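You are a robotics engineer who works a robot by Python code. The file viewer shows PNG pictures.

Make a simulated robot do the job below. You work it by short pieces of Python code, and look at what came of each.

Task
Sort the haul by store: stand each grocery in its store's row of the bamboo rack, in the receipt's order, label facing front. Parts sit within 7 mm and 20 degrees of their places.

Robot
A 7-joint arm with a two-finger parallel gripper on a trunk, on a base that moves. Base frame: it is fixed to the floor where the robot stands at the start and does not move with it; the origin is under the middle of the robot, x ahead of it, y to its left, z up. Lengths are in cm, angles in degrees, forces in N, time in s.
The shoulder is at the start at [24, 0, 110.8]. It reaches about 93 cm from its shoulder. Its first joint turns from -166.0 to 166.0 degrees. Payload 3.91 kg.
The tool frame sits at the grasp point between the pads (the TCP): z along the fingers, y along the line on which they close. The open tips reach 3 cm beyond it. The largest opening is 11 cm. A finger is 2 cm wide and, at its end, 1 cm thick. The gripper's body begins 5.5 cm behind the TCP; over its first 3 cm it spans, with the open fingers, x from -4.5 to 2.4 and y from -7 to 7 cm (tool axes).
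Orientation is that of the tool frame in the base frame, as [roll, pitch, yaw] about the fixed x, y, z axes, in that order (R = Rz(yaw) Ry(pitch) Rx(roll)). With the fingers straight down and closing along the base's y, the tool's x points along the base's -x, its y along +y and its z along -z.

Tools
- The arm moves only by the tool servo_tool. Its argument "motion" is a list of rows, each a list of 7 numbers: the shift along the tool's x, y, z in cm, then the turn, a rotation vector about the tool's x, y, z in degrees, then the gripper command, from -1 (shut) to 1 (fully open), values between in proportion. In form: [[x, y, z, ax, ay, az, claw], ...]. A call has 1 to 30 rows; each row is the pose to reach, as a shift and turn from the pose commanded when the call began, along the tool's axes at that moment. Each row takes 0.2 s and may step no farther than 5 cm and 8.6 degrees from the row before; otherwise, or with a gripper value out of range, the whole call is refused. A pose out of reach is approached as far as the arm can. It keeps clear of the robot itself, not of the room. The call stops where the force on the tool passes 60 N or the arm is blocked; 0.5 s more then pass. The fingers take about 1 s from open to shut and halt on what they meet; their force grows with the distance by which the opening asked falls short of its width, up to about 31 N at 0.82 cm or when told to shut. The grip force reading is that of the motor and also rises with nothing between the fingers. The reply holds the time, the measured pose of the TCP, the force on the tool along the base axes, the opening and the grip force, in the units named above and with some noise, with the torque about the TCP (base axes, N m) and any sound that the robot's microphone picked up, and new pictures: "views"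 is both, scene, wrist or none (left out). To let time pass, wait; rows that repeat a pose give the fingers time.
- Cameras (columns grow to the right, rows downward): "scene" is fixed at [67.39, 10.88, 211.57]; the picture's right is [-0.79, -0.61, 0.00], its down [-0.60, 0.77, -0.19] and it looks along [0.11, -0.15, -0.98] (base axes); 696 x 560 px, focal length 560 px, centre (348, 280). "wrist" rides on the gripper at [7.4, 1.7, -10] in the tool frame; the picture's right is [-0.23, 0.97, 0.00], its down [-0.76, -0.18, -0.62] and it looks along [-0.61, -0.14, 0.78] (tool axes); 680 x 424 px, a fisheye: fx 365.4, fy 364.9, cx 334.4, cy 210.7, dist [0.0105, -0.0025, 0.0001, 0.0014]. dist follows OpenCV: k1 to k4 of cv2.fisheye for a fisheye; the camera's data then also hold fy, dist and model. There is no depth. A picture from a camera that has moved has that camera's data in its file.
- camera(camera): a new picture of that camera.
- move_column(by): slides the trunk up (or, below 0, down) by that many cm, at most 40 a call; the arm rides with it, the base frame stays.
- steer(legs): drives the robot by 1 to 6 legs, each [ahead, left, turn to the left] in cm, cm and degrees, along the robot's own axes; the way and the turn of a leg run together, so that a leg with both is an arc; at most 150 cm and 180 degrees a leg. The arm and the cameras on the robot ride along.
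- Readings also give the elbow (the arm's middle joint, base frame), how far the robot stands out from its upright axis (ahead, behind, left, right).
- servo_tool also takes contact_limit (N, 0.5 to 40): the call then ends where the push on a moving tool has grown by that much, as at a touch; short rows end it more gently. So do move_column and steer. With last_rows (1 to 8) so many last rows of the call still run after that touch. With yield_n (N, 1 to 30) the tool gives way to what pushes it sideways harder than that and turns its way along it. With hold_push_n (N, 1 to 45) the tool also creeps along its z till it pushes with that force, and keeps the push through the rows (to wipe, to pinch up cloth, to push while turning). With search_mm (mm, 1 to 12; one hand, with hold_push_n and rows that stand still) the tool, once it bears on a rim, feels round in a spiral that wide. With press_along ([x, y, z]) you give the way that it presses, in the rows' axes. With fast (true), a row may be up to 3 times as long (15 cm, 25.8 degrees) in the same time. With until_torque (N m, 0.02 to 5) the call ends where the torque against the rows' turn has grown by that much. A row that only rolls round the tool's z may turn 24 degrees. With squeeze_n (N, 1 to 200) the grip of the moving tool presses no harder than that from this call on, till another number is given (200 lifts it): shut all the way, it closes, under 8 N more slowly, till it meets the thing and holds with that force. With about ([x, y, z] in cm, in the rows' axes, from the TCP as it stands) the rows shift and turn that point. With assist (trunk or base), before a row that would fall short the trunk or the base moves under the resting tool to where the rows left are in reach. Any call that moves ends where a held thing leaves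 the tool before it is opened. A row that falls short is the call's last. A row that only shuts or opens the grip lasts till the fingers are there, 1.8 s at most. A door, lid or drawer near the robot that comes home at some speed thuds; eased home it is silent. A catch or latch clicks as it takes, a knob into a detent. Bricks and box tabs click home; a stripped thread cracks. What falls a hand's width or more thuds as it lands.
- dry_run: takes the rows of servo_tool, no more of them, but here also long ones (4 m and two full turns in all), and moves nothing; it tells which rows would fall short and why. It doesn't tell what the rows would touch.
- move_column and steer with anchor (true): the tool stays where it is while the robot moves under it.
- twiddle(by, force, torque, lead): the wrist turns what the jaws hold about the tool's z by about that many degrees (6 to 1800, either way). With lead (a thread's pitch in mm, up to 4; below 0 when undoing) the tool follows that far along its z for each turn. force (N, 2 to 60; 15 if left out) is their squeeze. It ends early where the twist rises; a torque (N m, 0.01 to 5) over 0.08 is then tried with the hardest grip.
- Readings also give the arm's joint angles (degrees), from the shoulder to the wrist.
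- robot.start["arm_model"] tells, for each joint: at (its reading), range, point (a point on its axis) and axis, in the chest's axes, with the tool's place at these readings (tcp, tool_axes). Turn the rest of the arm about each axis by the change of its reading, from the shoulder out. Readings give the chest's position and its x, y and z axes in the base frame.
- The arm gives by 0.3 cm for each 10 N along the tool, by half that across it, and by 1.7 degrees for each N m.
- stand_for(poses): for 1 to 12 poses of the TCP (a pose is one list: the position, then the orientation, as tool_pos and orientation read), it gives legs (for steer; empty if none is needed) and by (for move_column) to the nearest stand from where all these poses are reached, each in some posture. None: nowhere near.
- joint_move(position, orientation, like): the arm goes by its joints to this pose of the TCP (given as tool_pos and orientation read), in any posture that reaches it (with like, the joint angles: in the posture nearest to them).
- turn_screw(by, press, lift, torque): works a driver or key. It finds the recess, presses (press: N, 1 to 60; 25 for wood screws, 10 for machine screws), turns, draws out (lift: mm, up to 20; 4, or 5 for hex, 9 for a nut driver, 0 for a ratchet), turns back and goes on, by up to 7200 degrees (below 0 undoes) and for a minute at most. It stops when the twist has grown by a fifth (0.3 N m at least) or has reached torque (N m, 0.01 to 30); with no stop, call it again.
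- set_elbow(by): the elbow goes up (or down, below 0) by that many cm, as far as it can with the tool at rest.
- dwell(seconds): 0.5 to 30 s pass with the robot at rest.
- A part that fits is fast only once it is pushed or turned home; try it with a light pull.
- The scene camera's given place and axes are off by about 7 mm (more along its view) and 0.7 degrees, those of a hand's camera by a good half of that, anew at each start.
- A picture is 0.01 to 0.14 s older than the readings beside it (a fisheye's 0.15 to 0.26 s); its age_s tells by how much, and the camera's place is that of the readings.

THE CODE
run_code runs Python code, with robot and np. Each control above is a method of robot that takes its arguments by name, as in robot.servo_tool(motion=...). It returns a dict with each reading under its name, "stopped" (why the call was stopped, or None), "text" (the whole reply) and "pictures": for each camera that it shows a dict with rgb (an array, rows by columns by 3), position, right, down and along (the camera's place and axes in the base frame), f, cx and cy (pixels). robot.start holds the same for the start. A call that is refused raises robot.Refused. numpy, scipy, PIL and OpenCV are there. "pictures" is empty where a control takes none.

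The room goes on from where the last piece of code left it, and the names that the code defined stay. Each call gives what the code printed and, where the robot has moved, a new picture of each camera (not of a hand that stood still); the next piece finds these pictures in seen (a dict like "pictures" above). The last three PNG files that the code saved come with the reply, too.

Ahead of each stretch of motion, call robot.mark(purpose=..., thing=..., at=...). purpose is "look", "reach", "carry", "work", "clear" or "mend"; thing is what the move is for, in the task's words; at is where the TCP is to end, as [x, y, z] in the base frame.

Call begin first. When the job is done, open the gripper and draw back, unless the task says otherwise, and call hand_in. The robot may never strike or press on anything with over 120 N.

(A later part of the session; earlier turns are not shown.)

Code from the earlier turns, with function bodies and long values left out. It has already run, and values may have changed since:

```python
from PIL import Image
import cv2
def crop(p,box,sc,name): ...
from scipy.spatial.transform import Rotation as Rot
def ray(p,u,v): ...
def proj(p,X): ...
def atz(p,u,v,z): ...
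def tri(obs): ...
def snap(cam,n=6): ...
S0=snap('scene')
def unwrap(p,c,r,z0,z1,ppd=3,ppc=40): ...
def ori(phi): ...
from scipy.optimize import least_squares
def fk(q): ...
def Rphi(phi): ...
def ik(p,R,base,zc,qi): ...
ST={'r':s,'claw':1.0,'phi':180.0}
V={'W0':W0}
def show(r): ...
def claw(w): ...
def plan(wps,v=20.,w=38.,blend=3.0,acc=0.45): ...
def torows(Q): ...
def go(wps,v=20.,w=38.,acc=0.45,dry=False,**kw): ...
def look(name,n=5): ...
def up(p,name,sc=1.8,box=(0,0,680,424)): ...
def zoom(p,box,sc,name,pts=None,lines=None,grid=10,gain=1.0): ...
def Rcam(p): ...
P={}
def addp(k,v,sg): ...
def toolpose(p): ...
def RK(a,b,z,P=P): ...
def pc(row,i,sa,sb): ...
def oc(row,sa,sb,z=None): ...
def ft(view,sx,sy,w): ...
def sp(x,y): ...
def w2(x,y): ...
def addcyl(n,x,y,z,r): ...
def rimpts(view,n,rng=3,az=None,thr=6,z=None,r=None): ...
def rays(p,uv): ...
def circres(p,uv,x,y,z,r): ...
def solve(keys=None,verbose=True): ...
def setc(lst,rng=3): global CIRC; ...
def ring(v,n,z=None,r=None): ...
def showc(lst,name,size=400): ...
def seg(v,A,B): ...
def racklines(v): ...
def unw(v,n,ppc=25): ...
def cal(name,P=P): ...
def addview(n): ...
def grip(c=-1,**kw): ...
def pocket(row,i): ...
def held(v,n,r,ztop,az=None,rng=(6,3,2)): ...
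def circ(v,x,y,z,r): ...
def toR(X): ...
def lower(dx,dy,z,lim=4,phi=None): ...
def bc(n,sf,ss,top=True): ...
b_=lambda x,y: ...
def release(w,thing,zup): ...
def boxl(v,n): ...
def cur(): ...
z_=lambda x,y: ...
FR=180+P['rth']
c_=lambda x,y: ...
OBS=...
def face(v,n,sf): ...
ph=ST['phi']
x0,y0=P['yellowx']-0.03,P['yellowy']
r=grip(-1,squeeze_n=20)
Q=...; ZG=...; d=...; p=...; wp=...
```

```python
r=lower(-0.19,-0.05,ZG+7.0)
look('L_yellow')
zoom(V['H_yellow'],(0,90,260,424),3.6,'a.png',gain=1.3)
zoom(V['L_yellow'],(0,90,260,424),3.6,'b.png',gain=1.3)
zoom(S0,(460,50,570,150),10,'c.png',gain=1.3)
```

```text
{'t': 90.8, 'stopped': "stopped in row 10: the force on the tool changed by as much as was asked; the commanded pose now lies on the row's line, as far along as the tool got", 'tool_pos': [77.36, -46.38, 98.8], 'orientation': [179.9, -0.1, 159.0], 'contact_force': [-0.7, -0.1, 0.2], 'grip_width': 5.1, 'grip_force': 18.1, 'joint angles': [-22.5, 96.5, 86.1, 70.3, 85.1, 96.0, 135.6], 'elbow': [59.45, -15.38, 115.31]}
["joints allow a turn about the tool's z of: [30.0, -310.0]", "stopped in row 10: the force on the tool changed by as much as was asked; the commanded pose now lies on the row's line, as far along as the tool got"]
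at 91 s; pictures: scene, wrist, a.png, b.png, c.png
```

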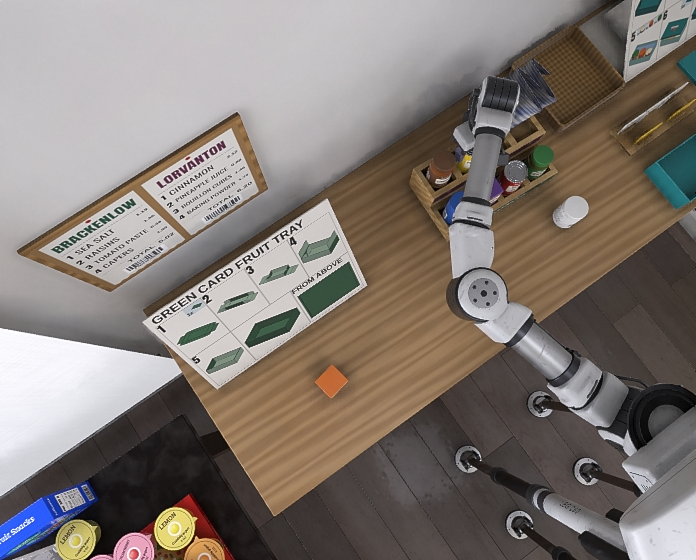

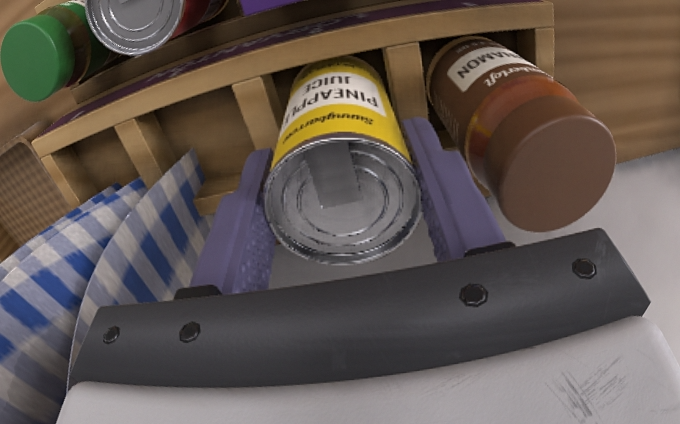

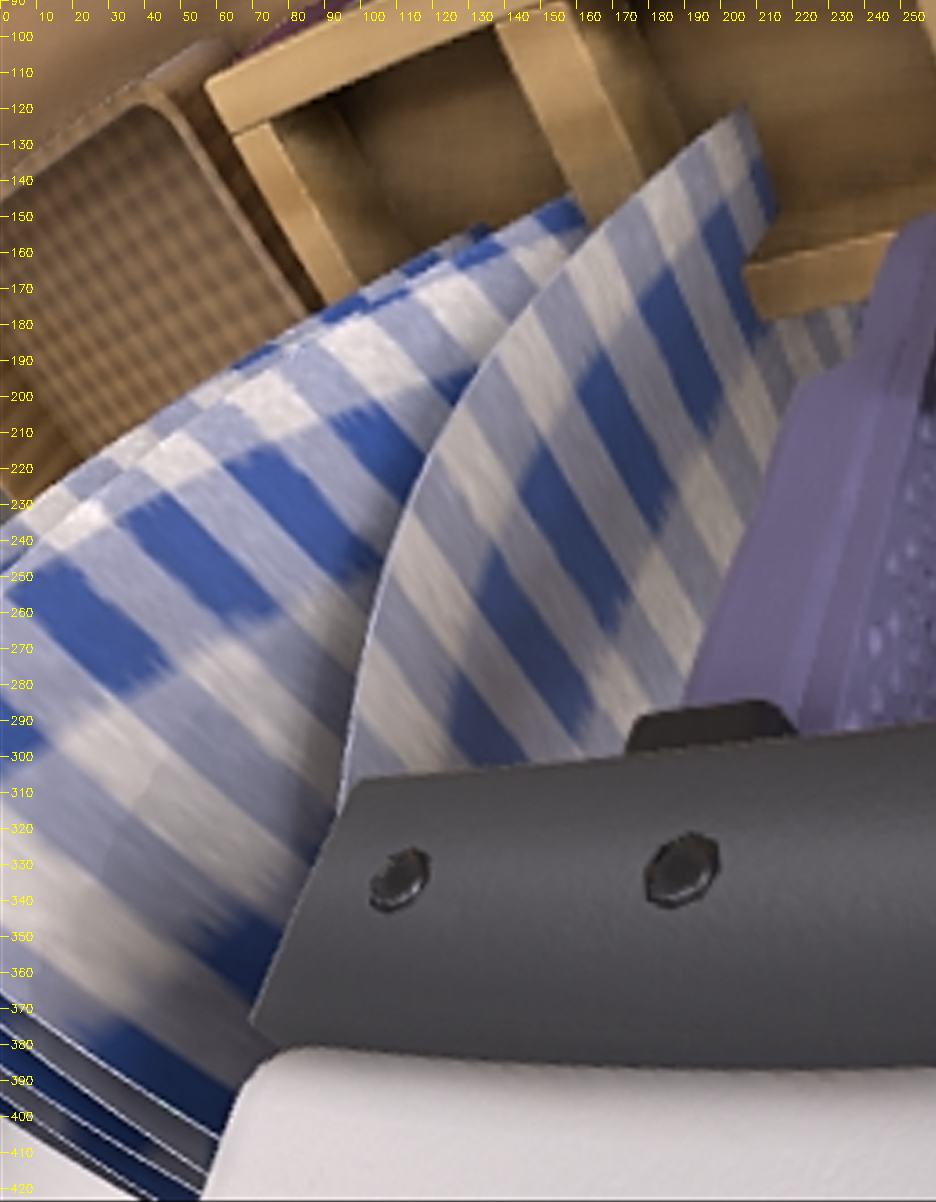

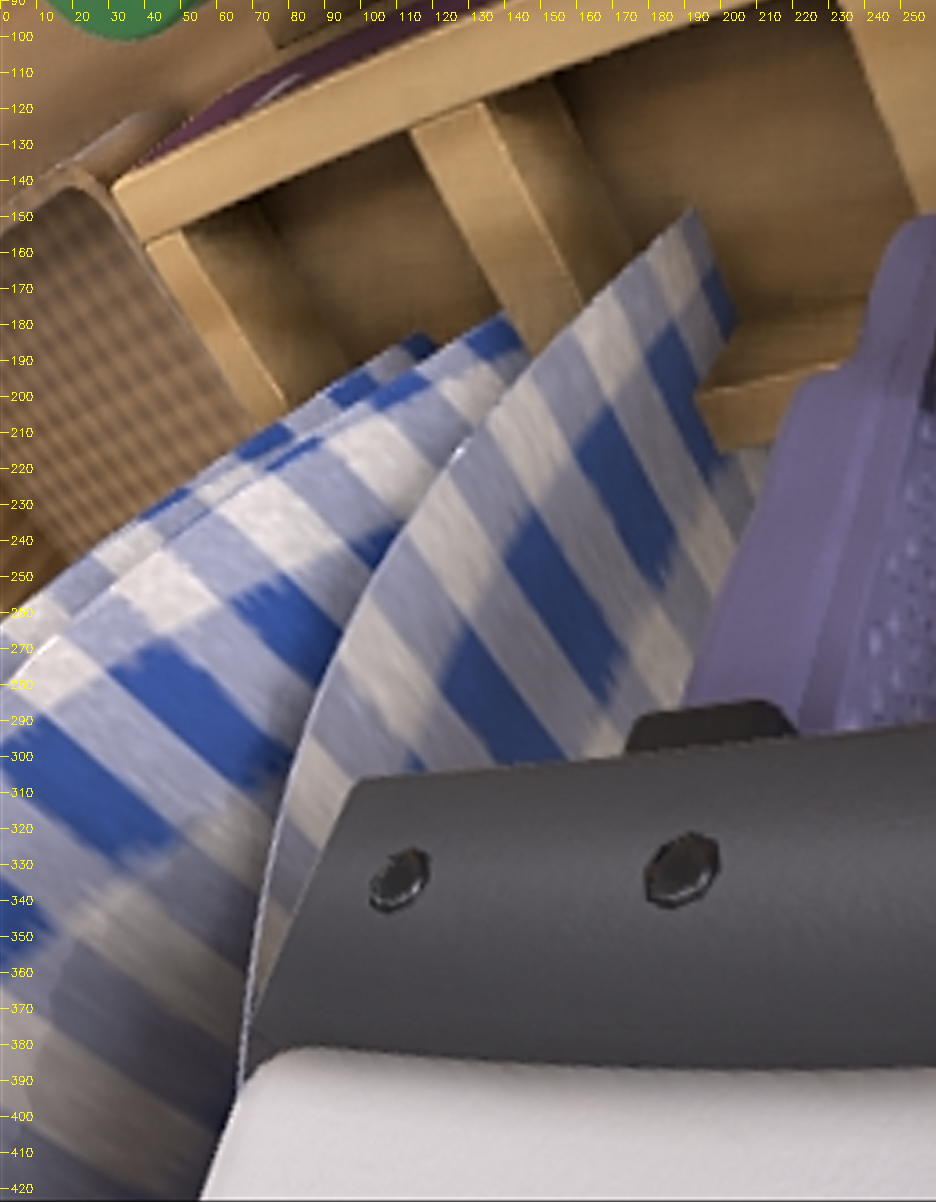

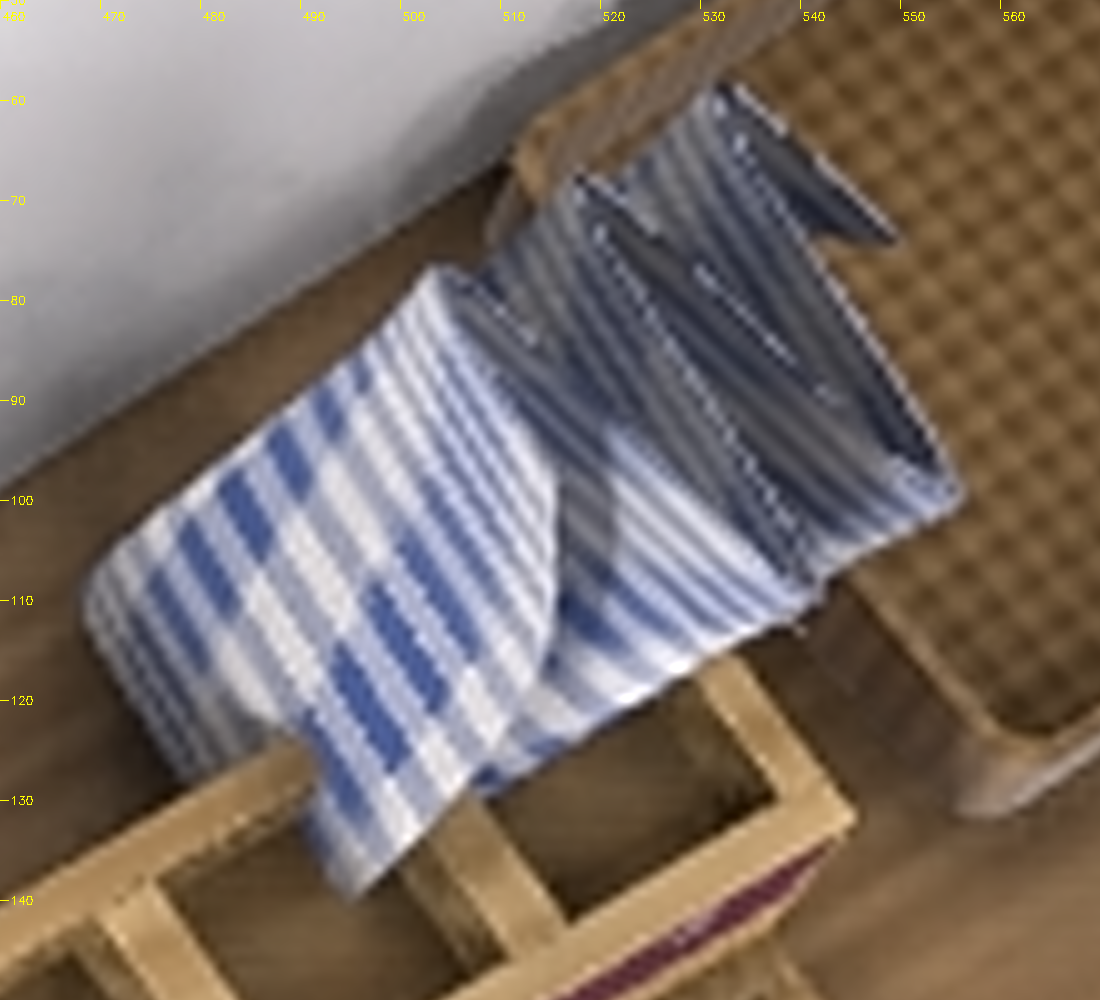

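```python
for ob in [[('S0',556.5,99),('W1',58,416)],[('S0',495.5,139.5),('H_yellow',206.5,119),('L_yellow',193,147.5)],[('H_yellow',158.5,144.5),('L_yellow',139.5,177),('H_blue',97,290)],[('H_yellow',21,246),('L_yellow',3,287)]]:
    X,e=tri([(cal(v),u,w) for v,u,w in ob]);print(toR(X),X[2],e)
def Rphi(phi,tilt=0.): return Rot.from_euler('xyz',[180,0,phi],degrees=True).as_matrix()@Rot.from_euler('y',-tilt,degrees=True).as_matrix()
ST['tilt']=0.
def plan(wps,v=20.,w=38.,blend=3.0,acc=0.45):
    p0,_=cur(); K=np.array([list(p0)+[ST['phi'],ST['claw'],ST['tilt']]]+[(list(x)+[ST['tilt']])[:6] for x in wps],float)
    d=np.diff(K,axis=0); T=np.maximum(np.maximum(np.linalg.norm(d[:,:3],axis=1)/v,np.hypot(d[:,3],d[:,5])/w),1e-3)
    tk=np.r_[0,np.cumsum(T)]; dt=0.01
    tt=np.arange(-acc,tk[-1]+acc+dt,dt); Q=np.stack([np.interp(tt,tk,K[:,i]) for i in range(6)],1)
    m=int(round(acc/dt)); ker=np.ones(m)/m
    Q=np.stack([np.convolve(Q[:,i],ker,'valid') for i in range(6)],1)
    n=max(1,int(np.ceil((tk[-1]+acc)/0.2))); idx=np.linspace(0,len(Q)-1,n+1)[1:]
    out=np.stack([np.interp(idx,np.arange(len(Q)),Q[:,i]) for i in range(6)],1); out[-1]=K[-1]
    return out
def torows(Q):
    p0,R0=cur();rows=[];prev=np.zeros(3)
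    for q in Q:
        rv=Rot.from_matrix(R0.T@Rphi(q[3],q[5])).as_rotvec(degrees=True)
        a=np.linalg.norm(rv)
        if a>90:
            alt=rv/a*(a-360)
            if np.linalg.norm(alt-prev)<np.linalg.norm(rv-prev): rv=alt
        prev=rv
        rows.append([float(x) for x in np.r_[R0.T@(q[:3]-p0),rv,np.clip(q[4],-1,1)]])
    return rows
def go(wps,v=20.,w=38.,acc=0.45,dry=False,**kw):
    Q=plan(wps,v,w,acc=acc); assert len(Q)<=30,len(Q)
    rows=torows(Q)
    if dry: t=robot.dry_run(motion=rows)['text'];print(len(rows),t);return 'every row is in reach' in t
    r=robot.servo_tool(motion=rows,**kw); ST['r']=r; ST['claw']=Q[-1,4];ST['tilt']=Q[-1,5]
    y=r['orientation'][2]; ST['phi']=Q[-1,3] if not r['stopped'] else y+360*round((Q[-1,3]-y)/360)
    show(r); return r
def U(a): return np.array([np.cos(np.radians(a)),np.sin(np.radians(a))])
LO=P['orangea']+180;g=np.array([P['orangex'],P['orangey']])+0.5*U(LO);base=(0.44,-8.2,-17)
for tl in(0,20,30,35):
    print(tl,ik([*g,88.7],Rphi(LO,tl),base,110.8,np.array([-90,92,90,95,88,70,165.])))
    print(tl,ik([50.9,-53.4,89],Rphi(283,tl),base,110.8,np.array([-10,100,100,95,88,100,0.])))
    print(tl,ik(RK(11.4,8.1,96.7),Rphi(FR,tl),base,110.8,np.array([-20,95,90,90,88,90,120.])))
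p,_=cur();ph=ST['phi']
wp=[(p[0],p[1],105.5,ph,claw(5.9),0),(p[0]-1.5,p[1]+3,107,ph+2,claw(6.2),2),(g[0]-3,g[1]-2,99,LO,claw(8),30),(g[0]-2.5,g[1]+0.3,95,LO,claw(8),30),(*g,88.7,LO,claw(7.5),30)]
go(wp,dry=True)
```

```text
[11.51  5.37] 109.0933829558534 [0.14, 0.14]
[6.06 9.66] 88.47602739373131 [0.08, 0.12, 0.08]
[9.4  9.14] 91.05404445083198 [0.46, 0.5, 0.95]
[19.62 10.53] 98.30614572912486 [0.13, 0.13]
0 (array([-93.47,  95.07,  97.16,  93.05,  85.27,  82.61, 170.59]), np.float64(9.724132097761188e-05), array([ 35.19,  18.87, 113.54]))
0 (array([-17.65,  92.24,  93.51, 110.  ,  89.09,  85.95, -32.25]), np.float64(0.00039078493510817766), array([ 59.41, -18.32, 111.99]))
0 (array([ -2.75,  95.79,  89.08,  57.53,  85.59,  93.88, 128.75]), np.float64(0.0008011214831153162), array([ 57.23, -27.45, 114.49]))
20 (array([-104.83,   90.6 ,   94.62,  105.28,   94.71,   65.78,  168.05]), np.float64(0.00020469268134124078), array([ 28.26,  20.62, 110.89]))
20 (array([ -6.94,  95.52,  98.75,  95.46,  76.01,  98.55, -27.67]), np.float64(0.00023179601157244842), array([ 58.12, -24.91, 113.73]))
20 (array([-10.99,  97.74,  91.62,  79.1 , 100.25,  81.35, 114.32]), np.float64(0.0001718917044490184), array([ 58.51, -22.45, 115.55]))
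30 (array([-110.11,   86.65,   94.13,  110.05,  100.82,   57.87,  167.44]), np.float64(0.0003273287049300873), array([ 24.95,  20.84, 108.44]))
30 (array([ -1.68,  95.24, 101.45,  87.75,  71.52, 106.06, -25.54]), np.float64(0.00022168243543994054), array([ 57.12, -28.03, 113.38]))
30 (array([-13.58,  97.73,  92.79,  87.25, 110.78,  77.87, 106.69]), np.float64(0.00022436967254673904), array([ 58.81, -20.86, 115.47]))
35 (array([-112.64,   84.18,   94.06,  112.03,  104.09,   54.08,  167.44]), np.float64(0.000389880170117782), array([ 23.37,  20.74, 106.9 ]))
35 (array([  0.88,  94.71, 102.76,  83.83,  69.71, 110.01, -24.55]), np.float64(0.00024781378907344563), array([ 56.54, -29.52, 112.98]))
35 (array([-14.58,  97.3 ,  93.32,  90.78, 116.79,  77.01, 102.93]), np.float64(0.0003027317327644859), array([ 58.94, -20.24, 115.17]))
22 every row is in reach
at 91 s; pictures: scene, wrist
```

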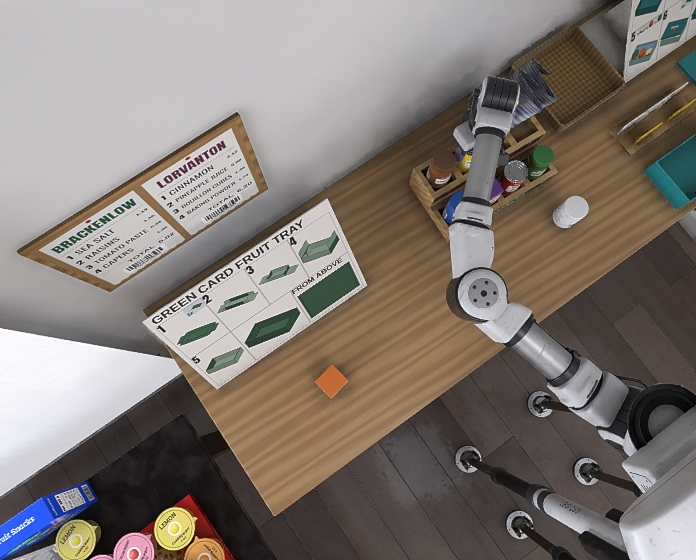

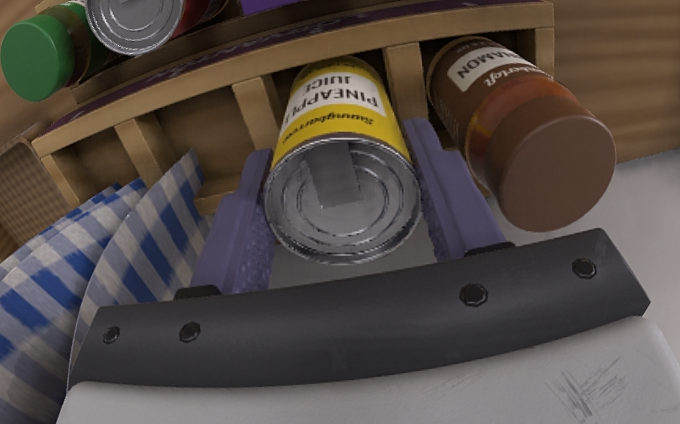

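```python
release(5.9,'pineapple juice',105.5)
p,_=cur();ph=ST['phi']
robot.mark(purpose='reach',thing='bouillon cubes',at=[float(g[0]),float(g[1]),88.7])
a=g+3.6*U(LO)
wp=[(p[0],p[1],105.5,ph,claw(5.9),0),(p[0]-1.5,p[1]+3,107,ph+2,claw(6.2),2),(70,-25,106,ph+8,claw(7),14),(a[0]-0.8,a[1]-1.5,98,LO,claw(8),29),(a[0],a[1],95,LO,claw(8),30)]
if go(wp,dry=True):
    go(wp,v=22)
    v='A_orange';p=look(v);addview(v)
    zoom(p,(240,0,440,220),4.5,'a.png',lines=boxl(v,'orange'))
```

```text
{'t': 91.7, 'stopped': None, 'tool_pos': [77.35, -46.37, 98.8], 'orientation': [179.9, -0.1, 159.0], 'contact_force': [-0.4, 0.5, 0.3], 'grip_width': 5.91, 'grip_force': 0.0, 'joint angles': [-22.5, 96.5, 86.1, 70.3, 85.1, 96.0, 135.6], 'elbow': [59.45, -15.38, 115.31]}
['mean force: [-0.11, 0.26, 0.33]', "joints allow a turn about the tool's z of: [30.0, -310.0]"]
20 every row is in reach
{'t': 95.9, 'stopped': None, 'tool_pos': [66.7, 12.95, 94.87], 'orientation': [179.9, 29.9, 173.5], 'contact_force': [-0.3, 0.1, 0.4], 'grip_width': 7.97, 'grip_force': 0.0, 'joint angles': [-114.7, 77.3, 79.1, 115.7, 101.9, 75.7, 170.6], 'elbow': [22.2, 20.06, 103.75]}
["joints allow a turn about the tool's z of: [0.0, -360.0]"]
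at 96 s; pictures: scene, wrist, a.png
```

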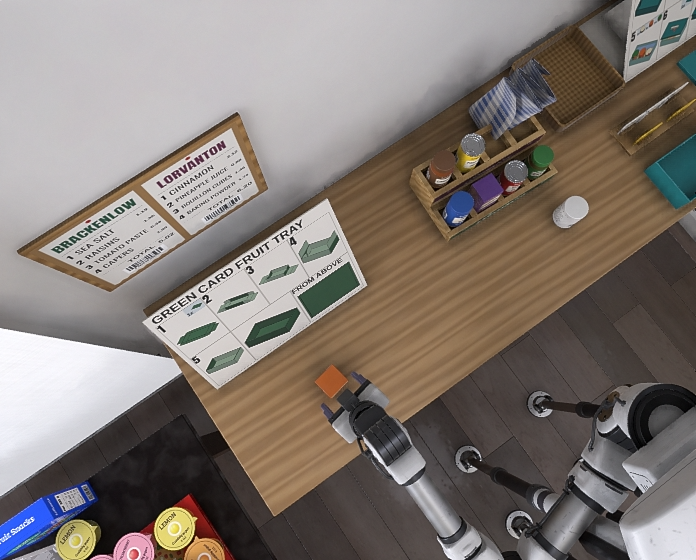

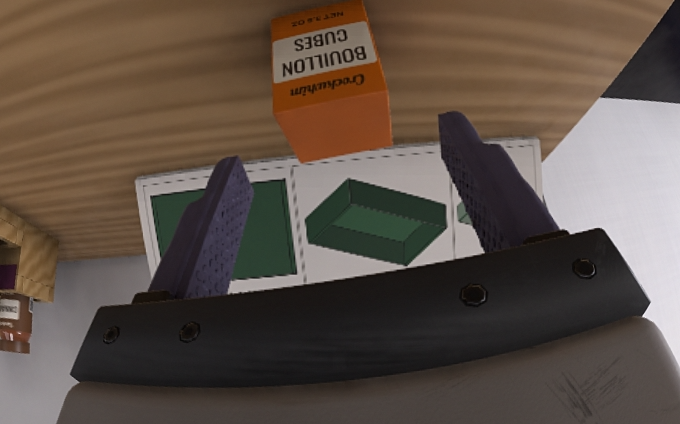

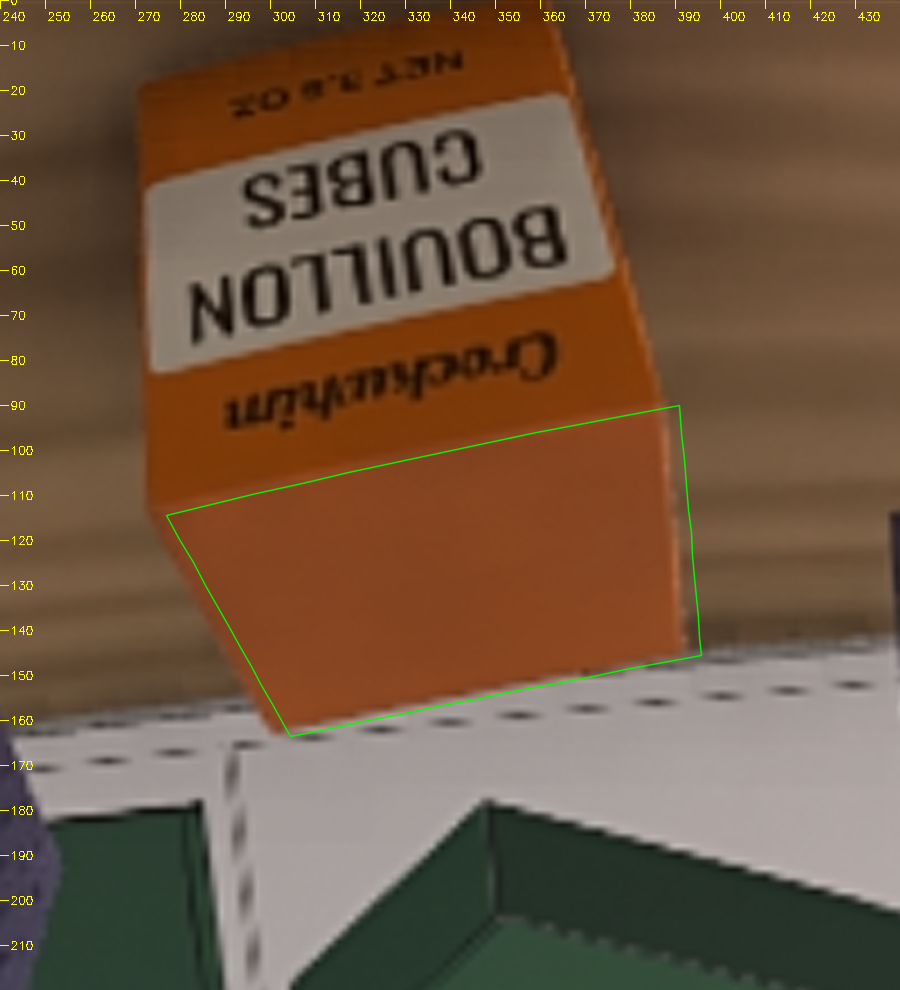

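```python
v='A_orange'
OBS+=[(v,bc('orange',-1,-1),(272,113)),(v,bc('orange',-1,1),(387.5,89.5)),(v,bc('orange',1,1),(392.5,145.5)),(v,bc('orange',1,-1),(300.5,163)),(v,bc('orange',-1,-1,0),(270.5,18.5))]
solve([k for k in P if k.startswith(('orange','A_orange','A_green'))],verbose=False);print({k:round(P[k],2) for k in P if k.startswith('orange')})
LO=P['orangea']+180;g=np.array([P['orangex'],P['orangey']])+0.5*U(LO)
robot.mark(purpose='reach',thing='bouillon cubes',at=[float(g[0]),float(g[1]),88.7])
go([(*g,88.7,LO,claw(7.3),30)],v=12)
r=grip(-1,squeeze_n=15)
if 4.9<r['grip_width']<5.7:
    ZG=cur()[0][2];look('G_orange',3)
    e=RK(3.79,P['D']-0.5,ZG+7.7)
    robot.mark(purpose='carry',thing='bouillon cubes',at=[float(x) for x in e])
    wp=[(g[0],g[1]-0.3,94,LO,-1,30),(g[0]-1,g[1]-9,101,LO-1,-1,30),(*RK(-18,0.5,104),FR+3,-1,30),(*RK(1.5,0.8,104),FR,-1,30),(*RK(3.85,3,103.5),FR,-1,30),(*RK(3.8,6.0,102.0),FR,-1,30),(*RK(3.79,6.3,100.6),FR,-1,30)]
    if go(wp,dry=True):
        go(wp,v=18)
        v='H_orange';p=look(v);t,R=toolpose(p);print(toR(t),t[2])
        zoom(p,(100,0,560,300),2.8,'a.png',lines=racklines(v),gain=1.3,grid=20)
```

```text
{'orangex': 71.01, 'orangey': 12.36, 'orangez': 89.42, 'orangea': -6.72, 'orangew': 5.35, 'oranged': 4.96}
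{'t': 97.5, 'stopped': None, 'tool_pos': [70.56, 12.31, 88.69], 'orientation': [179.9, 29.8, 173.5], 'contact_force': [0.2, 0.4, 0.1], 'grip_width': 7.39, 'grip_force': 0.1, 'joint angles': [-109.8, 73.1, 84.7, 109.9, 108.9, 71.0, 171.1], 'elbow': [25.24, 19.57, 100.91]}
["joints allow a turn about the tool's z of: [0.0, -360.0]"]
{'t': 98.9, 'stopped': None, 'tool_pos': [70.57, 12.3, 88.68], 'orientation': [180.0, 29.8, 173.4], 'contact_force': [0.1, -0.4, -0.1], 'grip_width': 5.4, 'grip_force': 15.4, 'joint angles': [-109.8, 73.1, 84.7, 109.9, 108.8, 71.0, 171.2], 'elbow': [25.38, 19.44, 100.74]}
['mean force: [-0.06, -0.14, 0.04]', "joints allow a turn about the tool's z of: [0.0, -360.0]"]
22 every row is in reach
{'t': 104.1, 'stopped': None, 'tool_pos': [72.61, -52.76, 100.43], 'orientation': [179.9, 30.3, 159.0], 'contact_force': [0.1, 0.0, -1.2], 'grip_width': 5.4, 'grip_force': 14.6, 'joint angles': [-25.8, 95.7, 84.4, 98.1, 111.8, 83.9, 110.7], 'elbow': [59.53, -13.17, 114.93]}
["joints allow a turn about the tool's z of: [60.0, -310.0]"]
[3.86 6.18] 100.65073292372607
at 104 s; pictures: scene, wrist, a.png
```

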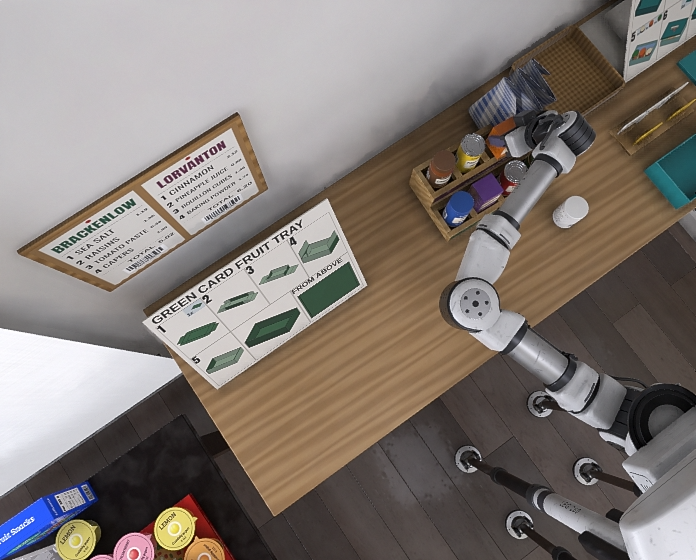

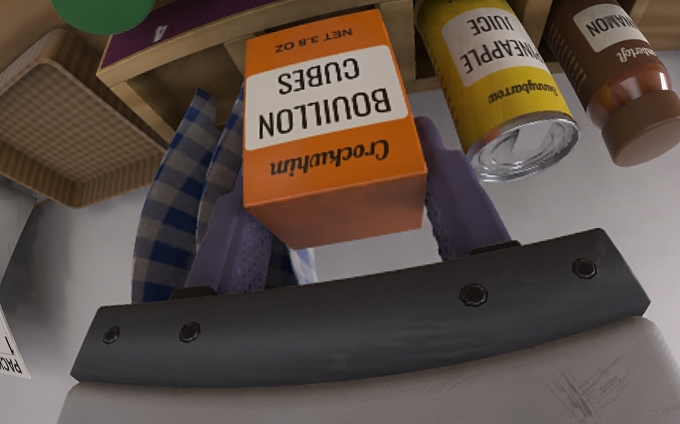

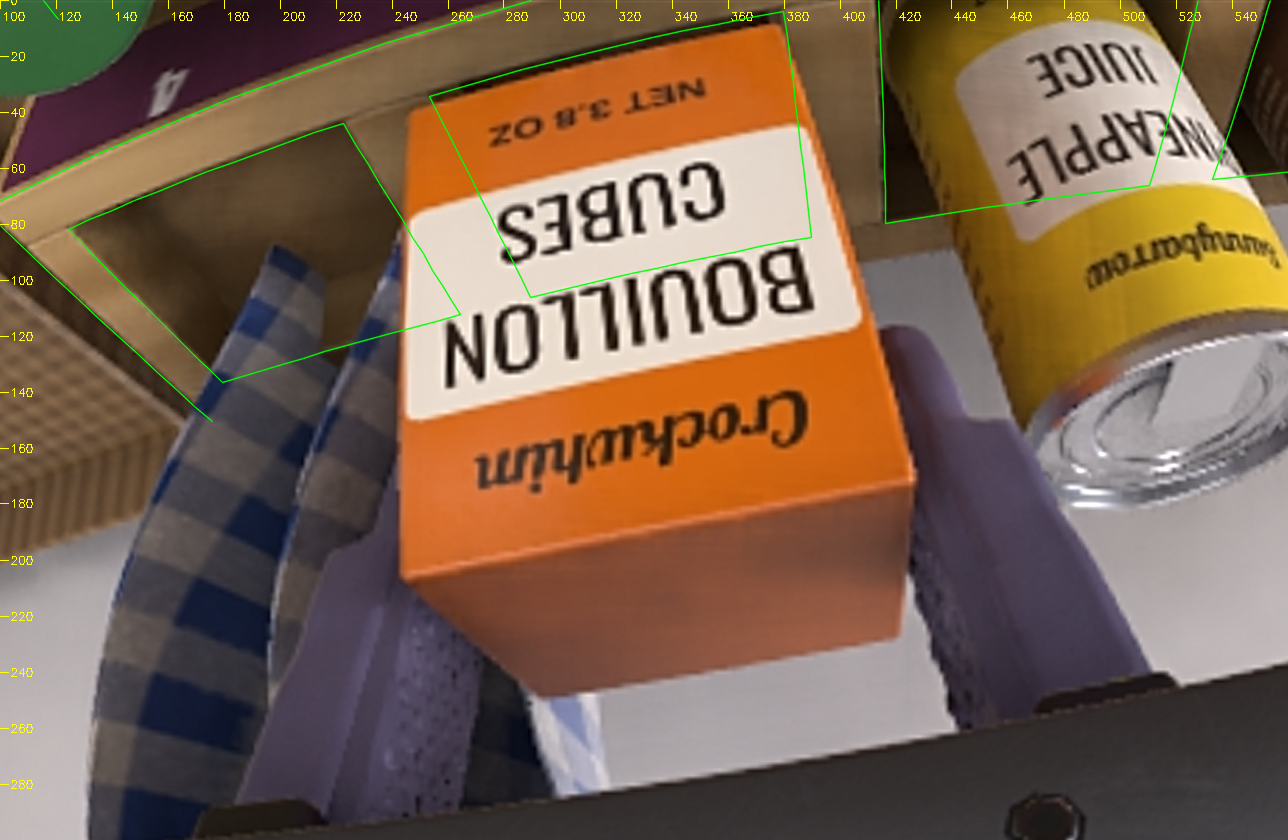

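```python
v='H_orange';c=cal(v);w_,d_,h_=5.37/2,4.96/2,7.4
cor=np.array([(w_,-d_,h_),(-w_,-d_,h_),(-w_,d_,h_),(w_,d_,h_),(w_,-d_,0),(-w_,-d_,0)]);px=np.array([(243,207),(427,171),(421,227),(292.5,249),(246,40),(379,8.5)])
def f(x):
    X=cor@Rot.from_rotvec(x[3:],degrees=True).as_matrix().T+x[:3]
    return (proj(c,[RK(*q) for q in X])-px).ravel()
o=least_squares(f,[3.8,6.8,94,0,0,0]);print(o.x,o.fun)
print(np.abs(V['G_orange']['rgb'][60:180,270:380]/V['G_orange']['rgb'][60:180,270:380].mean()-V[v]['rgb'][60:180,270:380]/V[v]['rgb'][60:180,270:380].mean()).mean())
print([toR(atz(c,*uv,P['z2'])) for uv in[(125,82),(222.5,44),(253.5,34.5)]])
BX=o.x
```

```text
[ 3.84  6.68 93.87  0.53  0.19 -0.2 ] [ 0.64 -0.62 -0.35  0.53  0.19  0.39  0.04  0.73  0.48 -0.66 -1.06 -0.42]
0.0658822341720519
[array([14.34,  5.64]), array([8.37, 5.61]), array([6.78, 5.62])]
at 104 s; pictures: none, as the robot has not moved
```

```python
p,_=cur();d=RK(3.79,P['D'],0)-RK(BX[0],BX[1],0);ph=ST['phi']+0.2
r=go([(p[0]+d[0],p[1]+d[1],p[2]-0.9,ph,-1,30),(p[0]+d[0],p[1]+d[1],ZG+7.0,ph,-1,30)],v=2.5,acc=0.2,contact_limit=3)
print(ZG+7.7,toR(cur()[0]))
```

```text
{'t': 107.3, 'stopped': "stopped in row 13: the force on the tool changed by as much as was asked; the commanded pose now lies on the row's line, as far along as the tool got", 'tool_pos': [74.25, -53.48, 96.28], 'orientation': [-180.0, 30.0, 159.4], 'contact_force': [0.8, 0.0, -0.7], 'grip_width': 5.4, 'grip_force': 14.5, 'joint angles': [-24.6, 91.9, 87.6, 94.9, 115.7, 80.6, 111.5], 'elbow': [59.35, -14.05, 112.53]}
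["joints allow a turn about the tool's z of: [60.0, -310.0]", "stopped in row 13: the force on the tool changed by as much as was asked; the commanded pose now lies on the row's line, as far along as the tool got"]
96.49610593759985 [3.86 8.09]
at 107 s; pictures: scene, wrist
```

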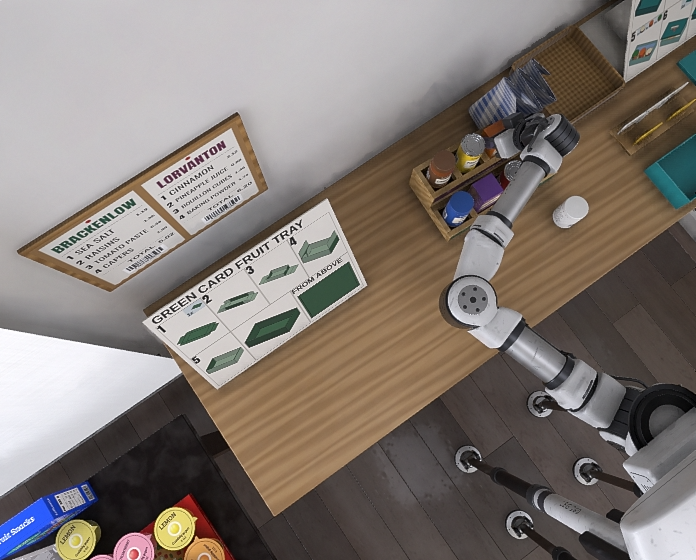

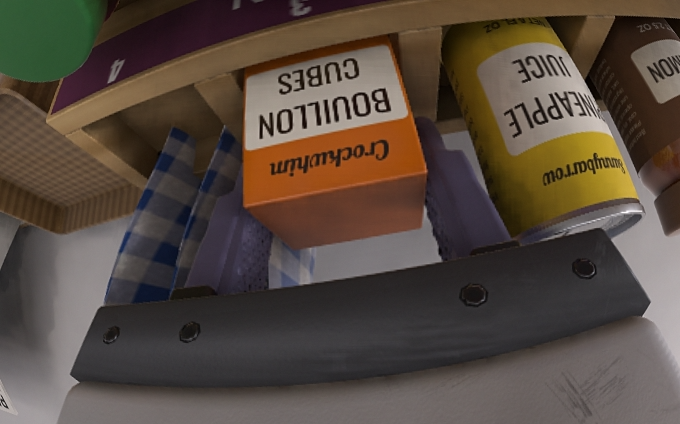

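```python
print([atz(cal('S0'),*uv,z) for uv,z in[((648,168),89),((615,133),88),((630,155),82)]])
release(6.05,'bouillon cubes',103)
p,R=cur();ph=ST['phi'];q=p-8*R[:,2]
LW=283.;g=np.array([P['whitex'],P['whitey']])+0.4*U(LW);a=g+3.7*U(LW)
robot.mark(purpose='reach',thing='baking powder',at=[float(g[0]),float(g[1]),89])
wp=[(*q,ph,claw(6.05),30),(q[0]-4,q[1]+0.3,104.5,ph+14,claw(6.4),30),(a[0]+1,a[1]-1,99,LW-8,claw(8.2),30),(*a,95.5,LW,claw(8.2),30)]
if go(wp+[(*g,89,LW,0,30)],w=41,dry=True):
    go(wp,w=41)
    v='A_white';p=look(v);addview(v)
    zoom(p,(250,0,430,190),5,'a.png',lines=[ring(v,'white'),ring(v,'white',82)]);Image.fromarray(unw(v,'white')).save('b.png')
```

```text
[array([ 42.67, -71.85,  89.  ]), array([ 53.44, -75.25,  88.  ]), array([ 46.66, -76.7 ,  82.  ])]
{'t': 108.3, 'stopped': None, 'tool_pos': [74.23, -53.35, 96.26], 'orientation': [-180.0, 30.0, 159.4], 'contact_force': [-0.5, 0.6, 0.3], 'grip_width': 6.32, 'grip_force': 0.0, 'joint angles': [-24.7, 91.9, 87.6, 95.1, 115.7, 80.6, 111.4], 'elbow': [59.51, -13.94, 112.6]}
['mean force: [0.05, 0.05, 0.33]', "joints allow a turn about the tool's z of: [60.0, -310.0]"]
22 every row is in reach
{'t': 112.8, 'stopped': None, 'tool_pos': [51.8, -57.2, 95.55], 'orientation': [179.7, 30.1, -76.8], 'contact_force': [-0.5, -0.3, -0.1], 'grip_width': 8.09, 'grip_force': 0.0, 'joint angles': [5.3, 106.3, 107.8, 78.1, 60.0, 105.2, -18.9], 'elbow': [54.59, -31.52, 120.42]}
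["joints allow a turn about the tool's z of: [190.0, -160.0]"]
at 113 s; pictures: scene, wrist, a.png, b.png
```

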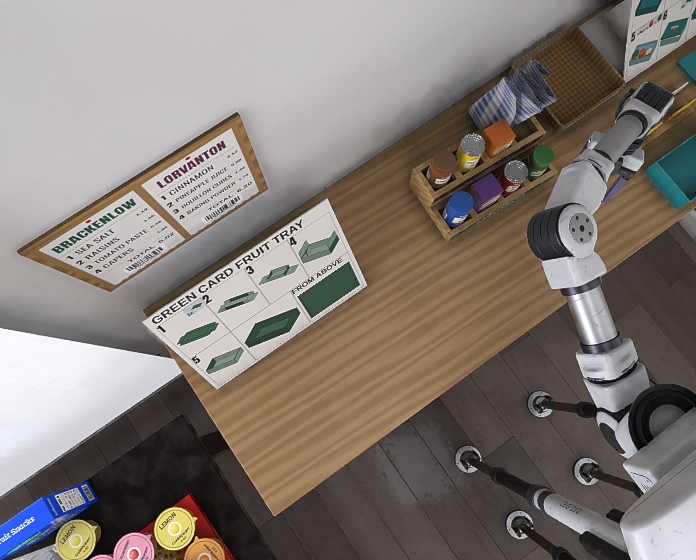

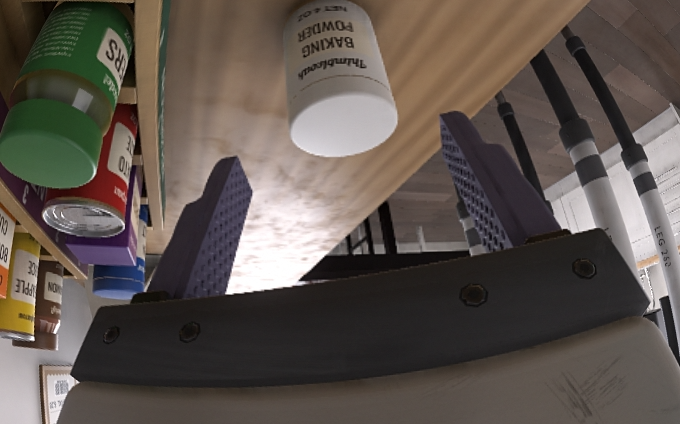

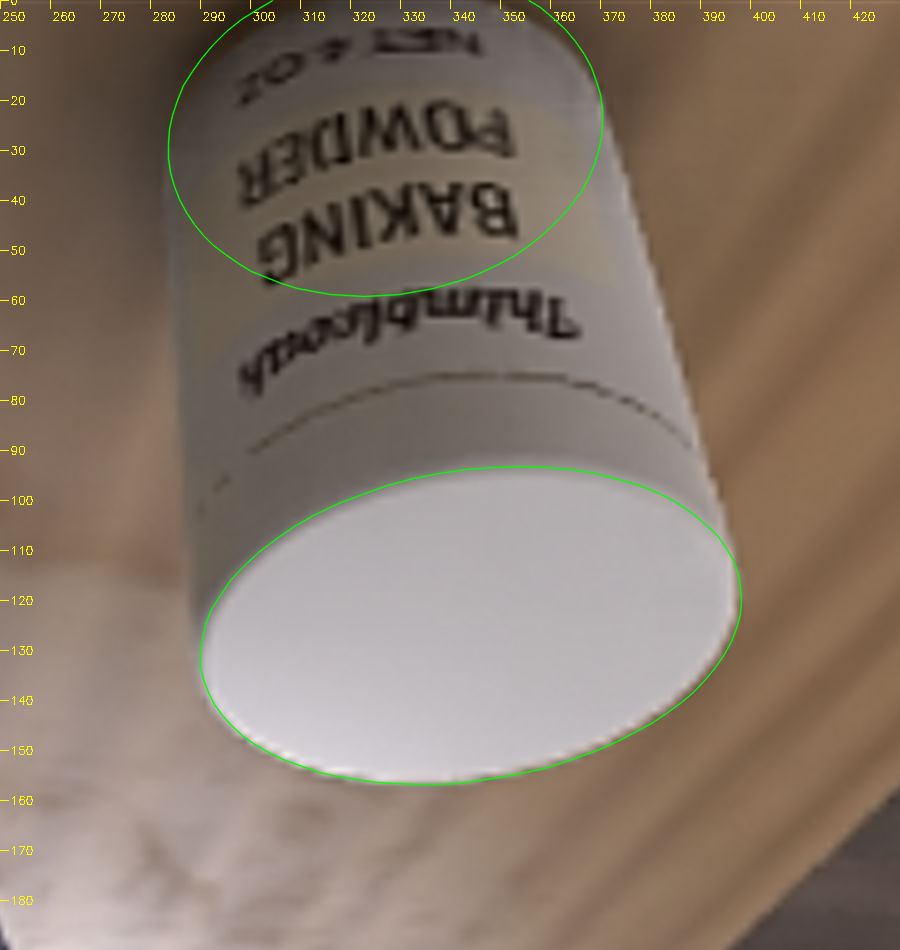

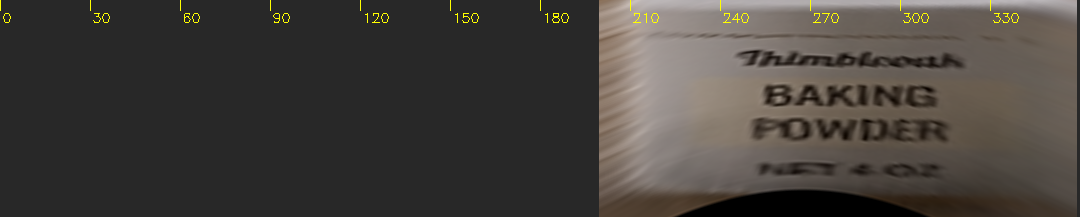

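```python
g=g+np.array([0.05,0.])
go([(*g,89.0,LW,claw(7.4),30)],v=12)
r=grip(-1,squeeze_n=20)
if 4.9<r['grip_width']<5.8:
    ZG=cur()[0][2];look('G_white',3)
    e=RK(11.37,P['D']-0.4,ZG+7.7)
    robot.mark(purpose='carry',thing='baking powder',at=[float(x) for x in e])
    wp=[(*g,96,LW-2,-1,30),(*RK(11.7,-12,103),LW-30,-1,30),(*RK(11.4,-1,103.2),FR+4,-1,30),(*RK(11.37,5,102),FR,-1,30)]
    if go(wp,v=16,w=41,dry=True):
        go(wp,v=16,w=41)
        v='H_white';p=look(v);t,R=toolpose(p);print(toR(t),t[2]);zb=t[2]-(ZG-82.05);cc=t[:2]-0.4*U(FR)
        zoom(p,(100,0,560,300),2.8,'a.png',lines=racklines(v)+[circ(v,*cc,zb,2.72),circ(v,*cc,zb+7.85,2.72)],gain=1.1,grid=20)
```

```text
{'t': 114.4, 'stopped': None, 'tool_pos': [50.82, -53.56, 89.04], 'orientation': [-179.9, 30.3, -77.0], 'contact_force': [-0.8, 0.8, 0.2], 'grip_width': 7.6, 'grip_force': 0.0, 'joint angles': [1.1, 102.8, 110.8, 87.3, 63.9, 98.4, -22.3], 'elbow': [55.82, -29.56, 117.81]}
["joints allow a turn about the tool's z of: [200.0, -160.0]"]
{'t': 115.7, 'stopped': None, 'tool_pos': [50.82, -53.54, 89.05], 'orientation': [179.9, 30.2, -77.2], 'contact_force': [0.0, -0.2, -0.3], 'grip_width': 5.55, 'grip_force': 17.8, 'joint angles': [0.9, 102.8, 110.7, 87.4, 63.8, 98.3, -22.1], 'elbow': [56.17, -29.36, 117.85]}
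['mean force: [-0.17, 0.08, 0.3]', "joints allow a turn about the tool's z of: [200.0, -160.0]"]
21 every row is in reach
{'t': 120.4, 'stopped': None, 'tool_pos': [68.83, -59.35, 102.03], 'orientation': [-179.7, 30.4, 159.4], 'contact_force': [0.5, -0.4, -1.7], 'grip_width': 5.55, 'grip_force': 18.0, 'joint angles': [-16.0, 105.3, 92.0, 93.2, 104.1, 78.7, 103.5], 'elbow': [58.15, -19.27, 120.37]}
["joints allow a turn about the tool's z of: [70.0, -300.0]"]
[11.32  5.07] 102.03150776256318
at 120 s; pictures: scene, wrist, a.png
```

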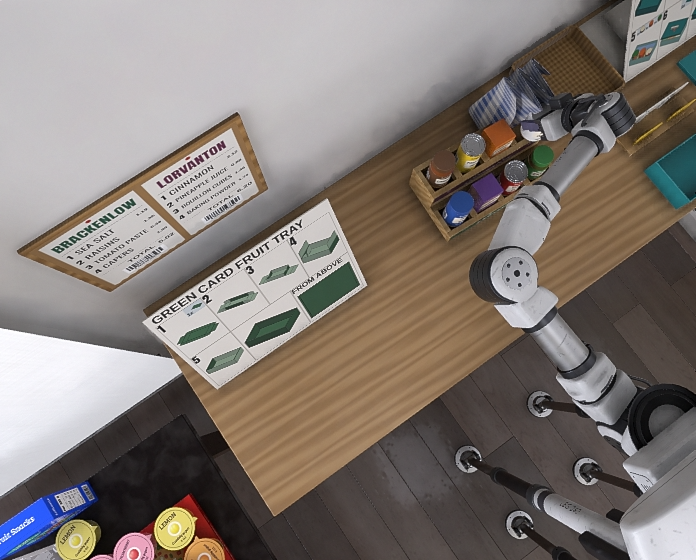

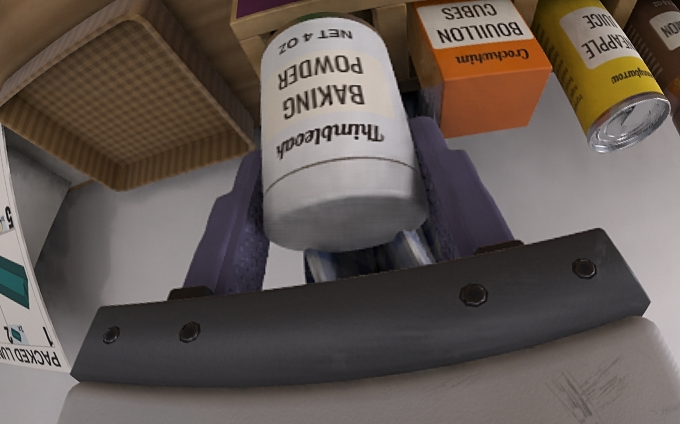

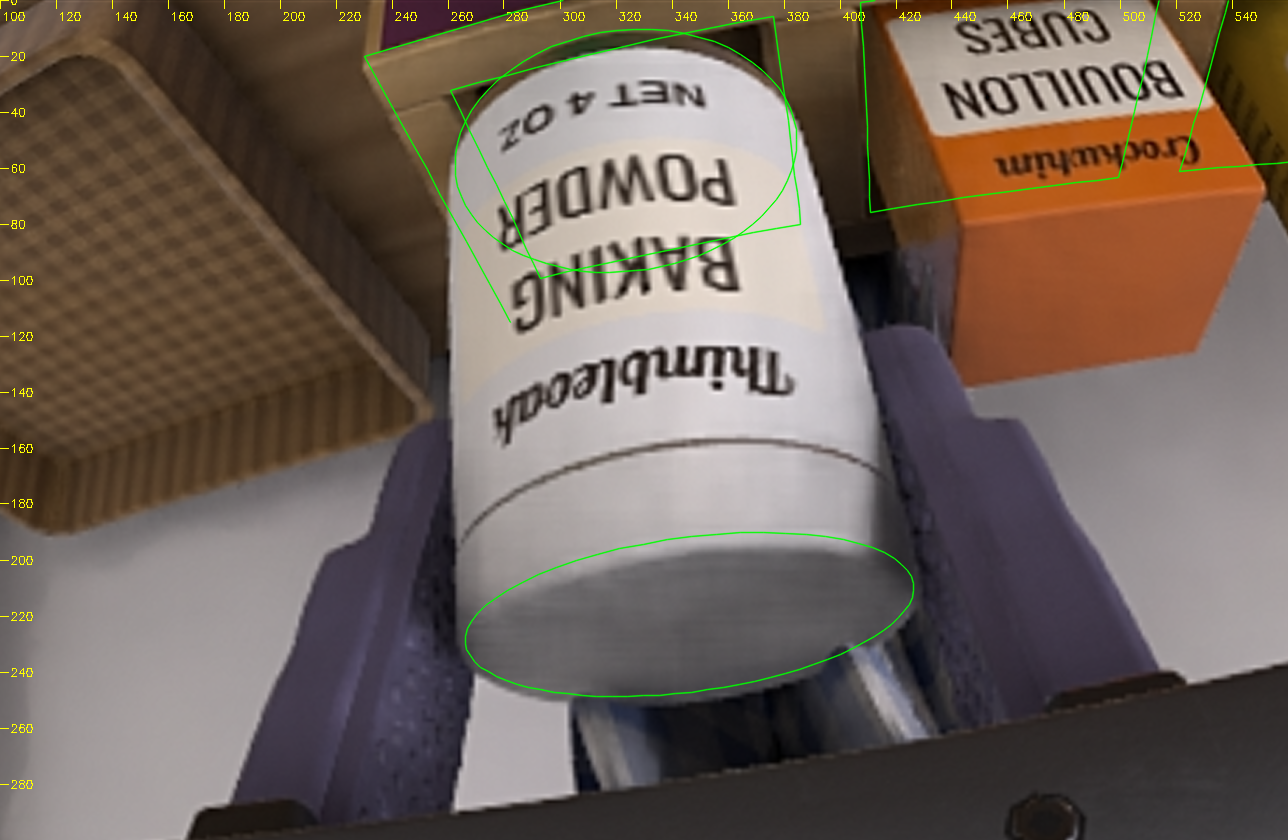

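```python
setc([('A_white','white','top',np.arange(20,190,8))],2)
solve([k for k in P if k.startswith(('white','A_white'))],verbose=False);print({k:round(P[k],2) for k in P if k.startswith(('white','A_white'))})
tg,Rg=toolpose(V['G_white']);th_,Rh=toolpose(V['H_white'])
tg2=(tg+np.array([50.82,-53.55,89.045]))/2
print('G',tg,'off',(tg2[:2]-[P['whitex'],P['whitey']])@U(LW),Rot.from_matrix(Rg).as_euler('xyz',degrees=True),Rot.from_matrix(Rh).as_euler('xyz',degrees=True))
bt=Rg.T@(np.array([P['whitex'],P['whitey'],82.05])-tg2);bt[1]=0
pc_,Rc_=cur();print('bottom now',toR(pc_+Rc_@bt),(pc_+Rc_@bt)[2],'tool',toR(pc_))
def zm(v,lines): return zoom(V[v],(225,0,445,270),3,None,lines=lines,gain=1.15)
w0=(P['whitex'],P['whitey'])
Image.fromarray(np.hstack([zm('G_white',[circ('G_white',*w0,82.05,2.75),circ('G_white',*w0,P['whitez'],2.75)]),zm('H_white',[])])).save('a.png')
ga=[cv2.cvtColor(V[v]['rgb'][50:150,280:380].astype(np.float32),cv2.COLOR_RGB2GRAY) for v in('G_white','H_white')];print(cv2.phaseCorrelate(*ga))
zoom(V['H_white'],(220,0,420,100),6.5,'b.png',gain=1.9)
```

```text
{'whitex': 50.83, 'whitey': -53.1, 'whitez': 89.98, 'whiter': 2.74, 'A_white_t0': -0.03, 'A_white_r0': 0.01, 'A_white_t1': -0.0, 'A_white_r1': 0.02, 'A_white_t2': 0.02, 'A_white_r2': 0.02}
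G [ 50.92 -53.53  89.02] off 0.43256836154889633 [-179.95   30.21  -77.07] [-179.58   30.35  159.4 ]
bottom now [11.37  5.5 ] 95.04806347769018 tool [11.33  5.04]
((0.1598344525398474, -0.6143989381820916), 1.0224213534355164)
at 120 s; pictures: a.png, b.png
```

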